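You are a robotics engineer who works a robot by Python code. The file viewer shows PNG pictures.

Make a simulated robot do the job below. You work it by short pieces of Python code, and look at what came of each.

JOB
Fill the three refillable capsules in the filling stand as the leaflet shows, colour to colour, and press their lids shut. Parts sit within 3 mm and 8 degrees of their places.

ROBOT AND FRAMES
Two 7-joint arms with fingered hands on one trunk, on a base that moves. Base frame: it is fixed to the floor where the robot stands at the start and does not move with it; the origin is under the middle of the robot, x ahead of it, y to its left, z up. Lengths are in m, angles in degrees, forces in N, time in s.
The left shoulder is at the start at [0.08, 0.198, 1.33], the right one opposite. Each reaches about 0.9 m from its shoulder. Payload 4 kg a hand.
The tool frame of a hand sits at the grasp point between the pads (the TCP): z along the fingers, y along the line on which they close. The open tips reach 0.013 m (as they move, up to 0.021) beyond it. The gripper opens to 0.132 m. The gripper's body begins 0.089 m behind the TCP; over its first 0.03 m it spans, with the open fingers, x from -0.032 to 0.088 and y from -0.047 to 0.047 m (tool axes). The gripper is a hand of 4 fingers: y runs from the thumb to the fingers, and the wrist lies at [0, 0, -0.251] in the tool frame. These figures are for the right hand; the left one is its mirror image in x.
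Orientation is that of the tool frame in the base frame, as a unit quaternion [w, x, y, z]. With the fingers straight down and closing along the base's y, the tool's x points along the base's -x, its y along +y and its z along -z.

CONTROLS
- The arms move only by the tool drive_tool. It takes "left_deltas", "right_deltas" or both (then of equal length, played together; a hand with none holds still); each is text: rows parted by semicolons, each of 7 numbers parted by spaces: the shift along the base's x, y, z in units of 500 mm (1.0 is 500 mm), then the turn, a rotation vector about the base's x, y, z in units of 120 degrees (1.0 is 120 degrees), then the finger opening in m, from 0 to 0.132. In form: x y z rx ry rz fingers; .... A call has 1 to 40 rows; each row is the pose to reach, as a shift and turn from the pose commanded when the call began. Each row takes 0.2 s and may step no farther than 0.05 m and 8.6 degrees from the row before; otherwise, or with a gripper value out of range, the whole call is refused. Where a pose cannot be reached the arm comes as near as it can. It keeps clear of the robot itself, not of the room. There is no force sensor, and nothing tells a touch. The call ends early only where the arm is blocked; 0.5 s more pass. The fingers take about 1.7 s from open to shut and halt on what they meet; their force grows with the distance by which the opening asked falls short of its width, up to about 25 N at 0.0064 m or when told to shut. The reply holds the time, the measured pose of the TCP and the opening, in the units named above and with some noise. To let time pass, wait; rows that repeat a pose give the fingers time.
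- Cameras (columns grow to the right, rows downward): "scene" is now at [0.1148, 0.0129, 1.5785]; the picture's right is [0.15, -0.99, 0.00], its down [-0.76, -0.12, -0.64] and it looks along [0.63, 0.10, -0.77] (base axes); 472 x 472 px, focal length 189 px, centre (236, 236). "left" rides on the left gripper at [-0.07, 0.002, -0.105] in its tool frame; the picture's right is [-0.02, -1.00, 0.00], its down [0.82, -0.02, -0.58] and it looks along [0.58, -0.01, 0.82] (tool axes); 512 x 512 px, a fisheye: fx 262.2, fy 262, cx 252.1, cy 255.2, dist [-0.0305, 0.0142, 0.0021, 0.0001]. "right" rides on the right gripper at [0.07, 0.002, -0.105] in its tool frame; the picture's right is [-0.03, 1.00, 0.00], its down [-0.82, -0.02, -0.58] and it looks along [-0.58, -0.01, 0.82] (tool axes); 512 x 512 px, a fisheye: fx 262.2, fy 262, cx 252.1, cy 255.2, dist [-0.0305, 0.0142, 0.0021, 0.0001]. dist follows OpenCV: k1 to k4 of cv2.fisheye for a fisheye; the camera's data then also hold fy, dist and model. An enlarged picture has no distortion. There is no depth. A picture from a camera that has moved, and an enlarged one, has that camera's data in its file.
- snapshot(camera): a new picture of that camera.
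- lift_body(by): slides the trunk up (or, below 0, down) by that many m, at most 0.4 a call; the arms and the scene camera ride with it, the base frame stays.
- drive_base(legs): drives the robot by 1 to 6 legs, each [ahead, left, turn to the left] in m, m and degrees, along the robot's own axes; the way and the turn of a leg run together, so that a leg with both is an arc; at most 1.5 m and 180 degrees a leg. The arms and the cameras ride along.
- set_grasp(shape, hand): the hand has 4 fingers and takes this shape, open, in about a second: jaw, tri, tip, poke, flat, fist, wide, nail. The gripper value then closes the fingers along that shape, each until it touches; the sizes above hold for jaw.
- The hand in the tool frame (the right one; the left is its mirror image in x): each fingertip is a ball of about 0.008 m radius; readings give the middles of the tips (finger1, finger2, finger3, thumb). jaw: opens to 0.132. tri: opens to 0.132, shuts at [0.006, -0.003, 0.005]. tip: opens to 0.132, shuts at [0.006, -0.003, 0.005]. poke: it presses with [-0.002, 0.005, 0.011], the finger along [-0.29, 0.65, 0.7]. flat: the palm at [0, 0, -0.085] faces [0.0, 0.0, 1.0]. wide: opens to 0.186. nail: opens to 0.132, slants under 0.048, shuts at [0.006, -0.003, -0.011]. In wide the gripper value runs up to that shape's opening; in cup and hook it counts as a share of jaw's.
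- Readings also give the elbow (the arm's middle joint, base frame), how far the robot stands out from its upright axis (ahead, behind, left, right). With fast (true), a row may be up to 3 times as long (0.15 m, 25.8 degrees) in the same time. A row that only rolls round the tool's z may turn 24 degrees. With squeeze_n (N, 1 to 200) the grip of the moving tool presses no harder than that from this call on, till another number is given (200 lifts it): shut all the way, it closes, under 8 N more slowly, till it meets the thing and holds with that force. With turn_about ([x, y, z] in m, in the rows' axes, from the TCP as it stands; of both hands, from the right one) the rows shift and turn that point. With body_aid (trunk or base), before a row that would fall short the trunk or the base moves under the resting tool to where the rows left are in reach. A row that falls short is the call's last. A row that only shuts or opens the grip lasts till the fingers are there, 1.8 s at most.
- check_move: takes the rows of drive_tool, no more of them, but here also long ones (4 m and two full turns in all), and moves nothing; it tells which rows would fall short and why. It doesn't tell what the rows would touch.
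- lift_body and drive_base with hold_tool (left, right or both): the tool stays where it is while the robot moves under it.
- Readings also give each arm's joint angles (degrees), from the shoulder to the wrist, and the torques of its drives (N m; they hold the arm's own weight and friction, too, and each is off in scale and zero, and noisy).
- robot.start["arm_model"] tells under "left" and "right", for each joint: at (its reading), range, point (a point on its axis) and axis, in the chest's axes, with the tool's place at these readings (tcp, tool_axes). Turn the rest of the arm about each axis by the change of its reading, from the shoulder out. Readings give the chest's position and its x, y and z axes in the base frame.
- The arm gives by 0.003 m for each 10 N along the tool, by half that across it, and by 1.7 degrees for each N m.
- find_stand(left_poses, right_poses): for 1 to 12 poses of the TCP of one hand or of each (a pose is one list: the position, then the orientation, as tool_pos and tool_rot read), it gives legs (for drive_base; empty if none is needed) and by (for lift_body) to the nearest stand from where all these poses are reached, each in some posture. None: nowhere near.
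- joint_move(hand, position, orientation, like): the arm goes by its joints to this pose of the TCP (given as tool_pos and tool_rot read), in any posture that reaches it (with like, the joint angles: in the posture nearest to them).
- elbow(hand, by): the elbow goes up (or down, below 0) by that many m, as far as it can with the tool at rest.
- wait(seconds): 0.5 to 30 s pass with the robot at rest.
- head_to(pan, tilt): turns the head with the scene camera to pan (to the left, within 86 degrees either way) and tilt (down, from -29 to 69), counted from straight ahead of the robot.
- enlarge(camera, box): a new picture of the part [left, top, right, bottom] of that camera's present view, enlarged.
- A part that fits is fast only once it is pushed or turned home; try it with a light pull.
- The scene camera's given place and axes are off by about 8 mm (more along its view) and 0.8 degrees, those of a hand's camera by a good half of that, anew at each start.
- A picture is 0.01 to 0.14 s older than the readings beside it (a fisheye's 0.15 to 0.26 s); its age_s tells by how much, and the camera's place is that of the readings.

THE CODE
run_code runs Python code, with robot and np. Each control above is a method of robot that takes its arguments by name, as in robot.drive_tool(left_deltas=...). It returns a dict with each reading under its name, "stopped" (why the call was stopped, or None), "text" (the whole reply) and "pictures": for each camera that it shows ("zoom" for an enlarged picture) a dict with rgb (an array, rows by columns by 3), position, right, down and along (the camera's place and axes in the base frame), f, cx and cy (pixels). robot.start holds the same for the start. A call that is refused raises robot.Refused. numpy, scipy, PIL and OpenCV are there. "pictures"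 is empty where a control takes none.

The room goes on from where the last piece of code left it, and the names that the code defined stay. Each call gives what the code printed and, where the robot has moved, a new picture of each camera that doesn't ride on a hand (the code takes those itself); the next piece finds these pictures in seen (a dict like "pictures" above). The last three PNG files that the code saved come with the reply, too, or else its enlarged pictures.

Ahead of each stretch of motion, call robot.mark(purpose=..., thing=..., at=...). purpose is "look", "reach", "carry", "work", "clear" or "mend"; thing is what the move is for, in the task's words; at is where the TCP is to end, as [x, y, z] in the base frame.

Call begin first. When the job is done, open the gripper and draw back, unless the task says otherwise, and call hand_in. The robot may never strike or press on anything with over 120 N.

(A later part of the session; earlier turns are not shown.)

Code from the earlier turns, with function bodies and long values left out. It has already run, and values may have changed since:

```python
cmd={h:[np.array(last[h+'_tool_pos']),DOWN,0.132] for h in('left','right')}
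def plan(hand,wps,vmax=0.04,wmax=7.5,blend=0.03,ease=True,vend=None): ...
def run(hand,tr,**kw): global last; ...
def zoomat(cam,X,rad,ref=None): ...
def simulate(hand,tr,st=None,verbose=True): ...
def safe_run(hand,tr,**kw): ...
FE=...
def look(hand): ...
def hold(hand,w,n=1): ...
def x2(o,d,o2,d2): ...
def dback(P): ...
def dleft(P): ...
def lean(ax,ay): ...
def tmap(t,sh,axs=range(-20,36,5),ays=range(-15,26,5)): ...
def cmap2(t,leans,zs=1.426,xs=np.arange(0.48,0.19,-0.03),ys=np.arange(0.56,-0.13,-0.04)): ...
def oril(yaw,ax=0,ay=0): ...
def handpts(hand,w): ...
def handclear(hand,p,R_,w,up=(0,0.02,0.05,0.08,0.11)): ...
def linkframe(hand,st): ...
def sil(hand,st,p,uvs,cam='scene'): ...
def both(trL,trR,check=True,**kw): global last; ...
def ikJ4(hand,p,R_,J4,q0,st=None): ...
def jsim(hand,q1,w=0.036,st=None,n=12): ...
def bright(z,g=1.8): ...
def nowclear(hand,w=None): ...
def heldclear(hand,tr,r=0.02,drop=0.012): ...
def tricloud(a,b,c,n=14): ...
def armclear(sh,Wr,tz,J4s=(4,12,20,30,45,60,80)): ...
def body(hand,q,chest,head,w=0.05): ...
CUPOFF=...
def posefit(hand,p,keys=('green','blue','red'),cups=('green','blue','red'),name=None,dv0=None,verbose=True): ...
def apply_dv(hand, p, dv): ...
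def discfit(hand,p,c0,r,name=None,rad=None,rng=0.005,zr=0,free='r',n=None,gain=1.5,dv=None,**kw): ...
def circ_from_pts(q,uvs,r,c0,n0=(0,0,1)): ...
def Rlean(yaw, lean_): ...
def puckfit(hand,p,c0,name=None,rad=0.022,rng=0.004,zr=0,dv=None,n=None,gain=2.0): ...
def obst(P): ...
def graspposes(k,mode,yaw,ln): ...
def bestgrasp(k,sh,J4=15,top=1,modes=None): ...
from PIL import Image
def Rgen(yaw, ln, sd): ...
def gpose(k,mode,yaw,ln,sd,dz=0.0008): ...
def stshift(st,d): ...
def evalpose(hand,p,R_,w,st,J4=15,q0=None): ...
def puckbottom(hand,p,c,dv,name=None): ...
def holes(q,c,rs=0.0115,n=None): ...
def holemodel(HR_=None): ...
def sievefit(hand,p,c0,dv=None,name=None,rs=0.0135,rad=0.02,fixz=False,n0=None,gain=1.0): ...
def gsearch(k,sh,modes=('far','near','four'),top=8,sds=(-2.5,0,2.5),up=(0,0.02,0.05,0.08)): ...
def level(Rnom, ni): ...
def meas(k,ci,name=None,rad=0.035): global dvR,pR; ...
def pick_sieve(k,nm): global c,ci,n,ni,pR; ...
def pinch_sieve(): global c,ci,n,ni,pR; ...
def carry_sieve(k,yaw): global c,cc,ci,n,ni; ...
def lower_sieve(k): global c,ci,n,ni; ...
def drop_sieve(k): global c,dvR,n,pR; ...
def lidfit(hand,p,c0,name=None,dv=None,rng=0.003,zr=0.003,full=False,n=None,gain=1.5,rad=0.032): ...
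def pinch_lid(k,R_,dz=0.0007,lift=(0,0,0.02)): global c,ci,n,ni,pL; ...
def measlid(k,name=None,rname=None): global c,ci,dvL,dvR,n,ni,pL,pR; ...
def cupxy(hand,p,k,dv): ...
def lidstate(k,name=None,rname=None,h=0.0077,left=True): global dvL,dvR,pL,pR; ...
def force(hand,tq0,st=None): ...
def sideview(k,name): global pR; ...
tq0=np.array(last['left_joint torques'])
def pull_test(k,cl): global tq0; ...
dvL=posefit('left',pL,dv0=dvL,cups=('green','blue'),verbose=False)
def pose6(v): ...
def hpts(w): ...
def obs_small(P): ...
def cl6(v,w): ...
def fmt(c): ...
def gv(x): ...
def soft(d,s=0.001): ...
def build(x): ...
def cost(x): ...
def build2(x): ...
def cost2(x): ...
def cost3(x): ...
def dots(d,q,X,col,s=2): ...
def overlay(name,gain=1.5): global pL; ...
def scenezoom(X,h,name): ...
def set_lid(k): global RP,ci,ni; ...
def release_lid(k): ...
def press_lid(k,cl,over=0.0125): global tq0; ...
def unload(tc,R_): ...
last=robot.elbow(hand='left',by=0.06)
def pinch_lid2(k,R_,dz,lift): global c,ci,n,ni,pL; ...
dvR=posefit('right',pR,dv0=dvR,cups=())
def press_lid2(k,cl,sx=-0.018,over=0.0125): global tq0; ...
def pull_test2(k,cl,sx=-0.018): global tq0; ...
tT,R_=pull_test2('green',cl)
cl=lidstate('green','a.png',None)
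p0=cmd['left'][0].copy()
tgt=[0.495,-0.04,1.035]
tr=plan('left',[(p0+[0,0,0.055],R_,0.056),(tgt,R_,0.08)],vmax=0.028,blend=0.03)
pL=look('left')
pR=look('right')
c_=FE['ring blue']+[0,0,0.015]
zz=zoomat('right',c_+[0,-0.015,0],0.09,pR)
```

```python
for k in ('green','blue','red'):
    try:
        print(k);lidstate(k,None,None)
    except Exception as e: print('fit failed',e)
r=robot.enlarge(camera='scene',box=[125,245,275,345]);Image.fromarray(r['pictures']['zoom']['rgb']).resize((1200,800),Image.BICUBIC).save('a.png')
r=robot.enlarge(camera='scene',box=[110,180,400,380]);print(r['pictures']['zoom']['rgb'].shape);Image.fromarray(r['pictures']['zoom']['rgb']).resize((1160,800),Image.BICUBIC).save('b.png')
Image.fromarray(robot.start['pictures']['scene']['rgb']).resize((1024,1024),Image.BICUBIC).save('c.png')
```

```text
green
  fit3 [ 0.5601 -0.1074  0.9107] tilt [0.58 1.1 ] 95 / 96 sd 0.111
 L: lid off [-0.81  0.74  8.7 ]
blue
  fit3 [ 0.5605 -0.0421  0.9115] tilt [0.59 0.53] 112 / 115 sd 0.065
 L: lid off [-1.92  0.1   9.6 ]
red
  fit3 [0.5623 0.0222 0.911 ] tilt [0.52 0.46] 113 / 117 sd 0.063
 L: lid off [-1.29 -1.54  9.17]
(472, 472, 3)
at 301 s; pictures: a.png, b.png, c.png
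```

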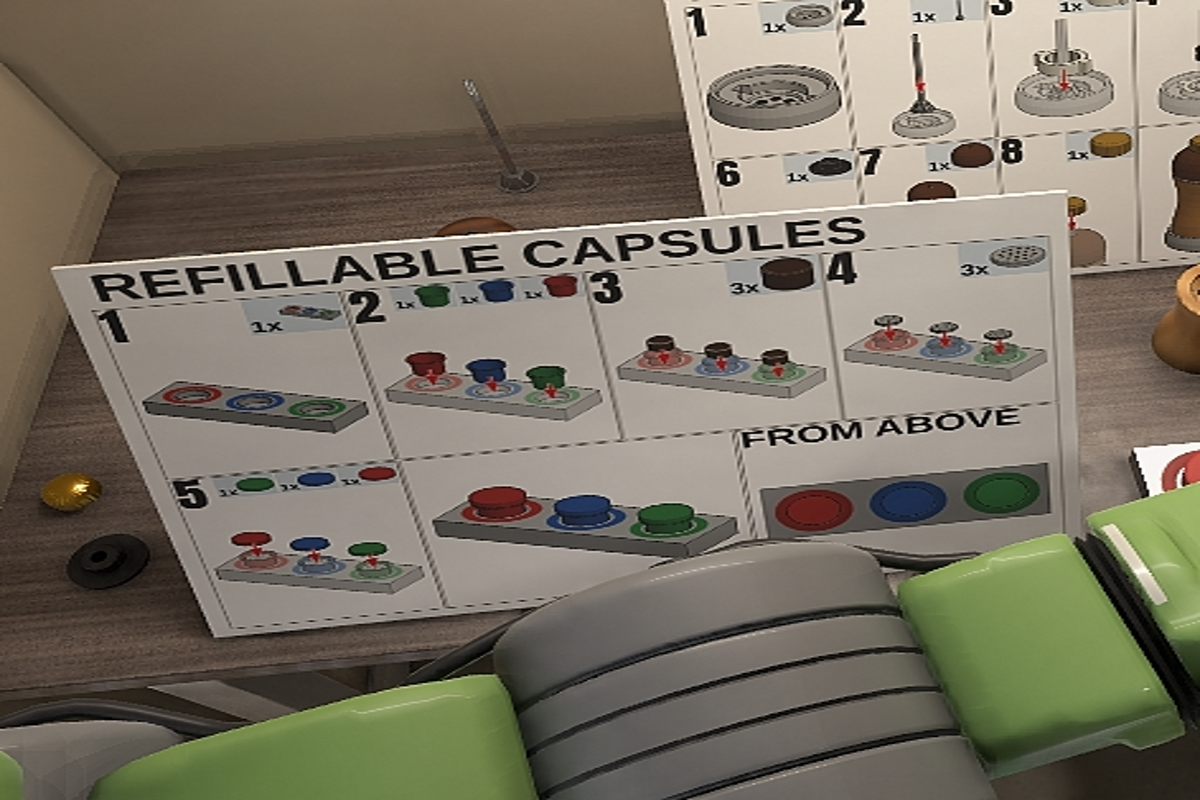

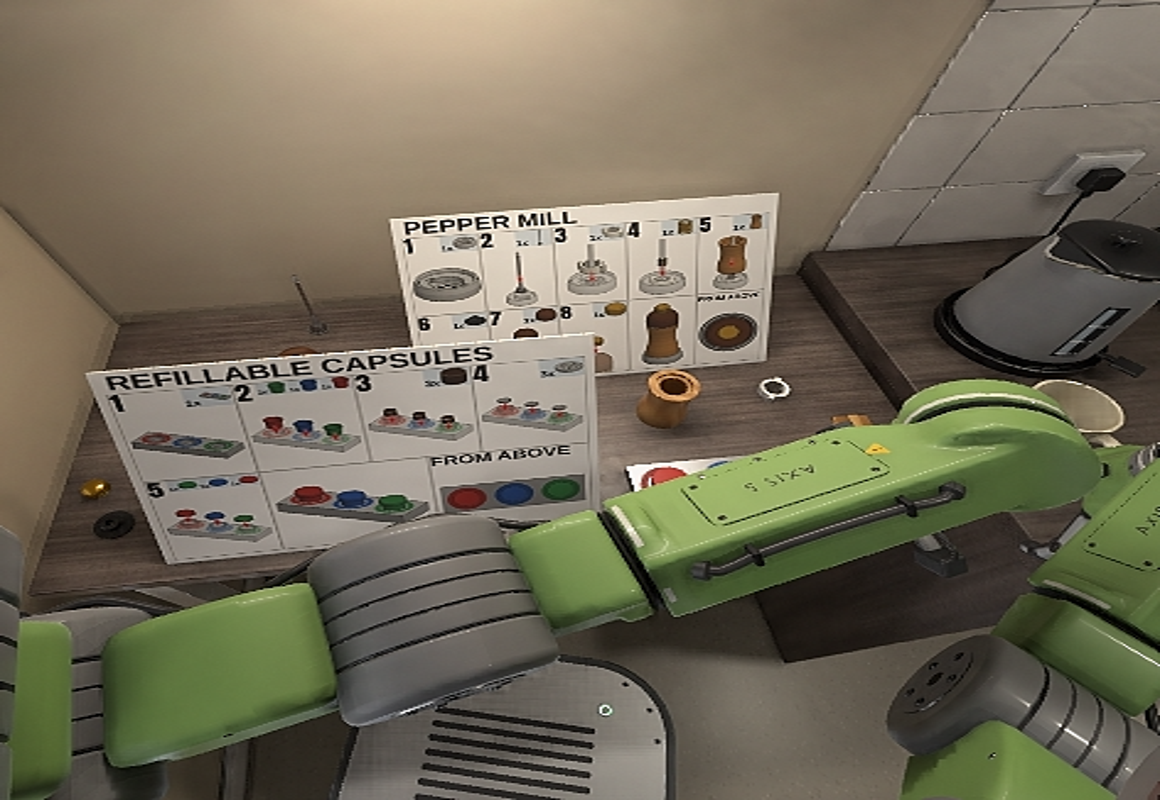

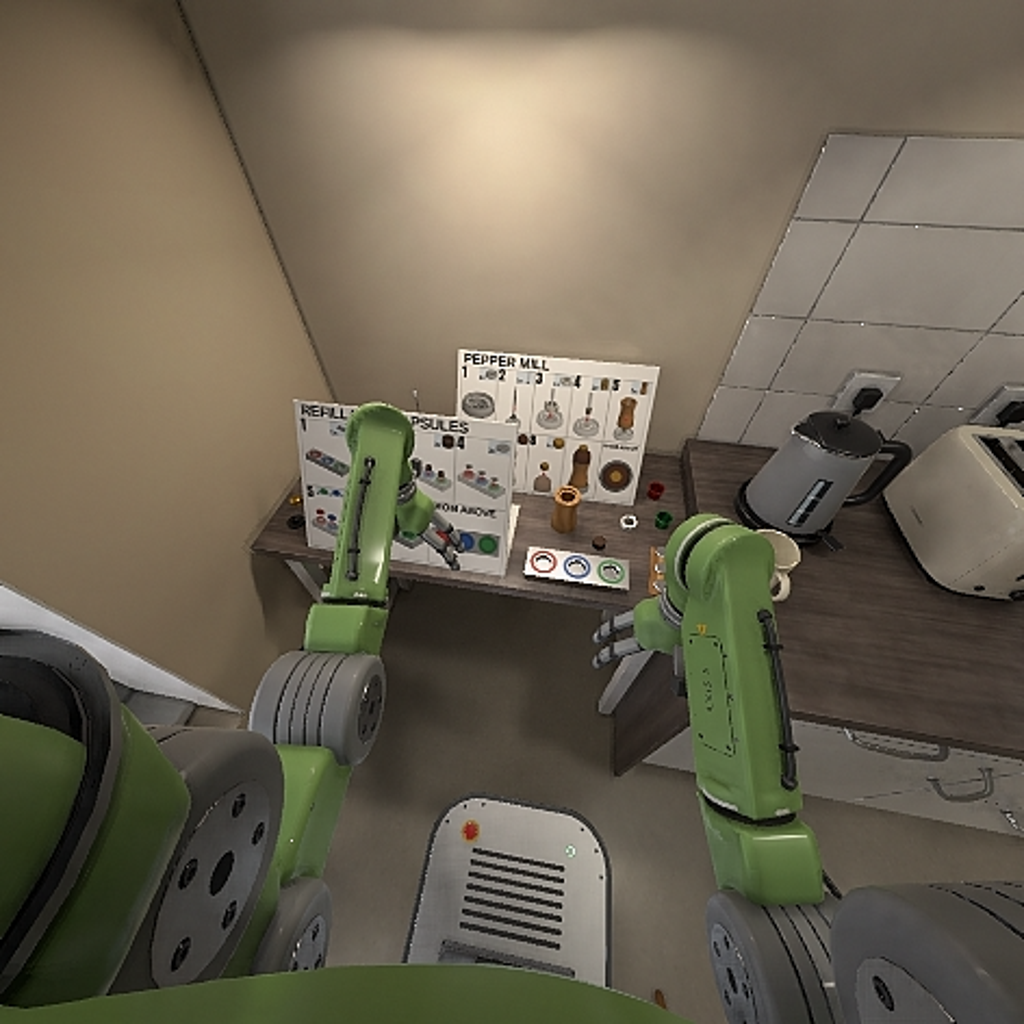

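```python
pR=look('right');dvR=posefit('right',pR,dv0=dvR,cups=(),verbose=True);apply_dv('right',pR,dvR)
pL=look('left');dvL=posefit('left',pL,dv0=dvL,cups=(),verbose=True);apply_dv('left',pL,dvL)
names={'green':'a.png','blue':'b.png','red':'c.png'}
for k in ('green','blue','red'):
    cc=FE['ring '+k]+CUPOFF[k]
    try:
        cL,nL=lidfit('left',pL,cc+[0,0,0.008],name=None,full=True,dv=dvL,gain=1.0,rad=0.036,rng=0.002,zr=0.002)
        cR,nR=lidfit('right',pR,cc+[0,0,0.008],name=names[k],full=True,dv=dvR,gain=1.0,rad=0.036,rng=0.002,zr=0.002)
        oL=np.array(pL['position']);oR=np.array(pR['position'])
        A=np.zeros((3,3));b=np.zeros(3)
        for o,c in ((oL,cL),(oR,cR)):
            d=(c-o)/np.linalg.norm(c-o);M=np.eye(3)-np.outer(d,d);A+=M;b+=M@o
        X=np.linalg.solve(A,b)
        print(k,'L',((cL-cc)*1000).round(1),'R',((cR-cc)*1000).round(1),'triangulated',((X-cc)*1000).round(1))
    except Exception as e: print(k,'failed',repr(e))
```

```text
pose dv [ 1.68  1.77 -0.79  0.    0.06  0.02] [('green', 'ring out', 103), ('green', 'ring in', 50), ('blue', 'ring out', 65), ('blue', 'ring in', 17), ('red', 'ring out', 45)] inl 0.99 sd 0.057
 pose dv [ 0.63  0.7  -0.79 -0.36 -0.05 -0.01] [('green', 'ring out', 131), ('green', 'ring in', 28), ('blue', 'ring out', 132), ('blue', 'ring in', 37), ('red', 'ring out', 131), ('red', 'ring in', 44)] inl 1.0 sd 0.059
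  fit3 [ 0.5605 -0.1075  0.9102] tilt [0.34 0.77] 91 / 95 sd 0.099
  fit3 [ 0.5608 -0.1076  0.9098] tilt [0.15 0.16] 105 / 117 sd 0.106
green L [-0.4  0.6  8.1] R [-0.1  0.5  7.8] triangulated [-0.1  0.5  7.7]
  fit3 [ 0.5605 -0.0421  0.9114] tilt [0.6  0.55] 112 / 115 sd 0.063
  fit3 [ 0.5618 -0.042   0.9096] tilt [-0.11 -0.03] 105 / 115 sd 0.085
blue L [-1.9  0.1  9.6] R [-0.7  0.2  7.7] triangulated [-0.6  0.2  7.7]
  fit3 [0.5624 0.0222 0.9109] tilt [0.51 0.47] 114 / 118 sd 0.062
  fit3 [0.5638 0.0235 0.9091] tilt [ 0.01 -0.19] 104 / 112 sd 0.091
red L [-1.2 -1.5  9.1] R [ 0.1 -0.3  7.3] triangulated [-0.1 -0.9  7.6]
at 301 s; pictures: a.png, b.png, c.png
```

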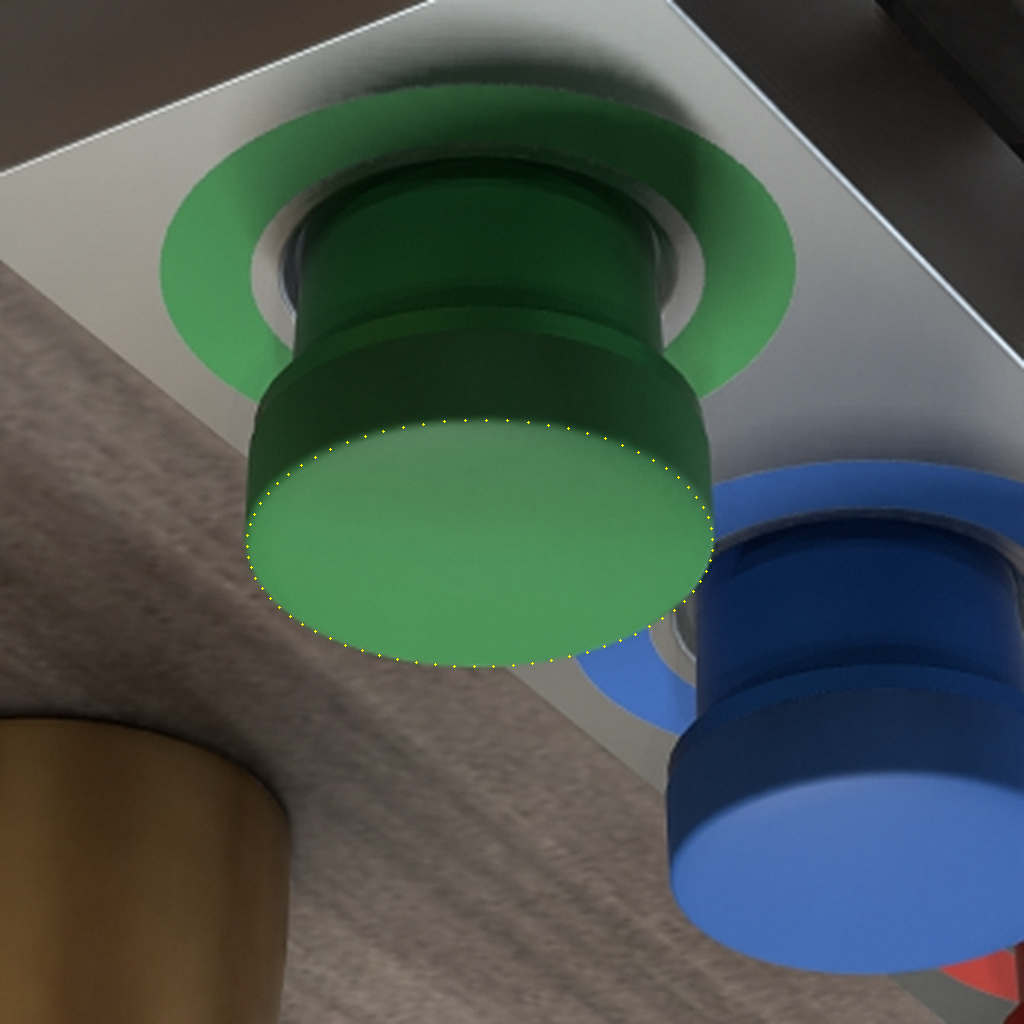

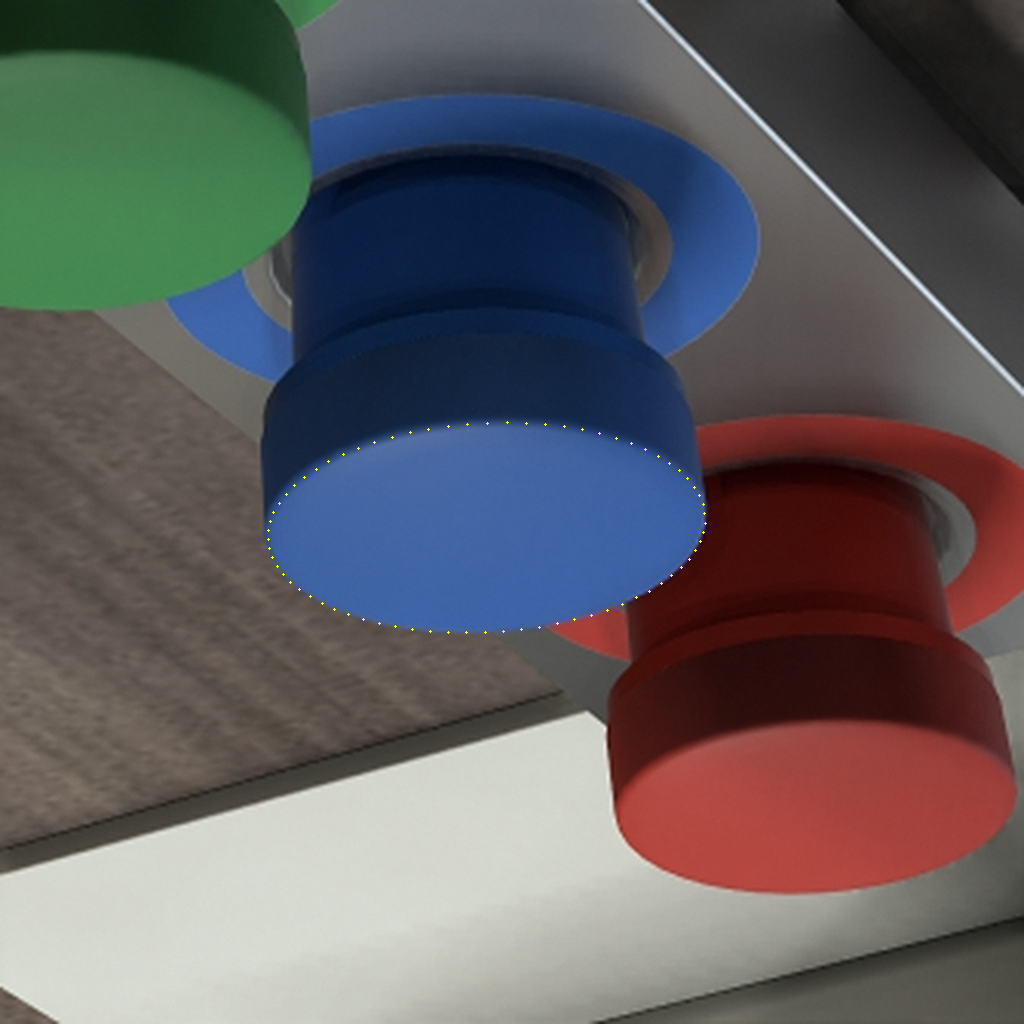

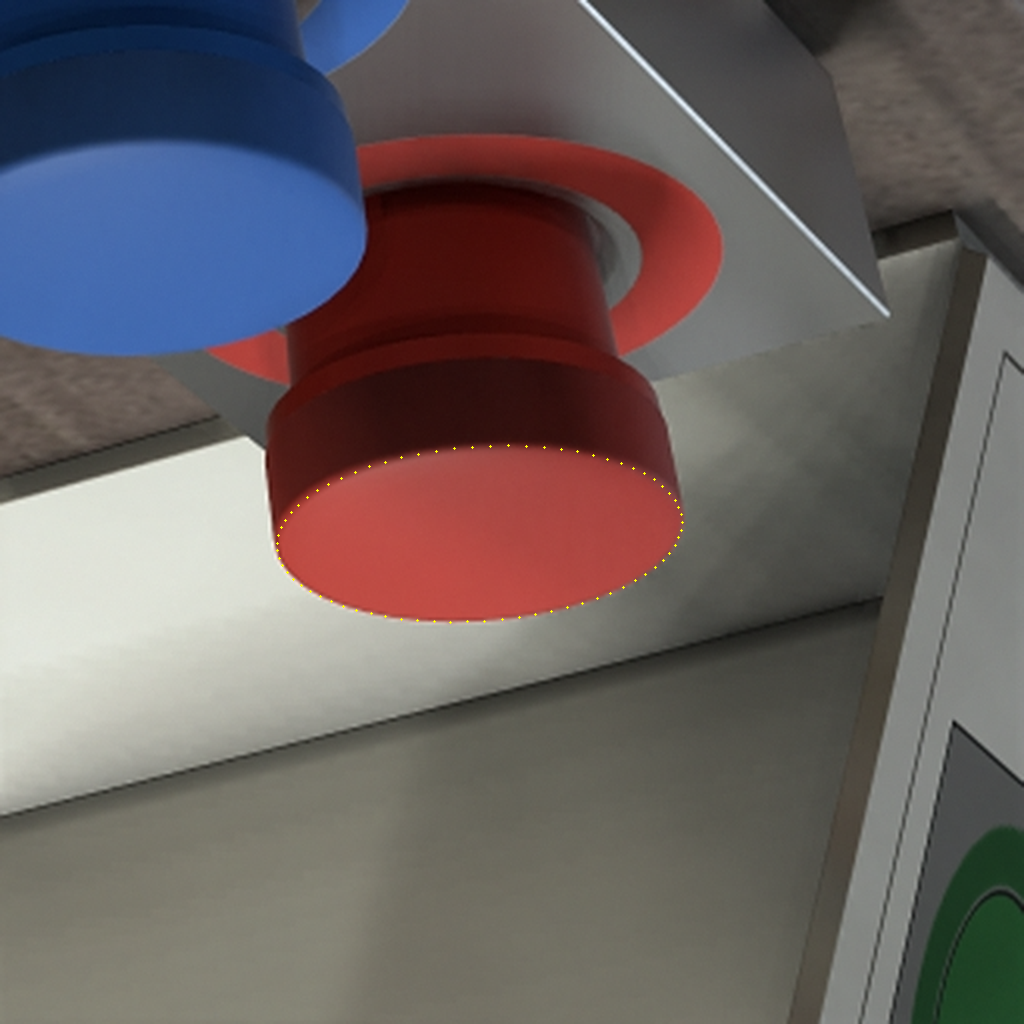

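Request:
hand_in()

```text
Handed in.
```

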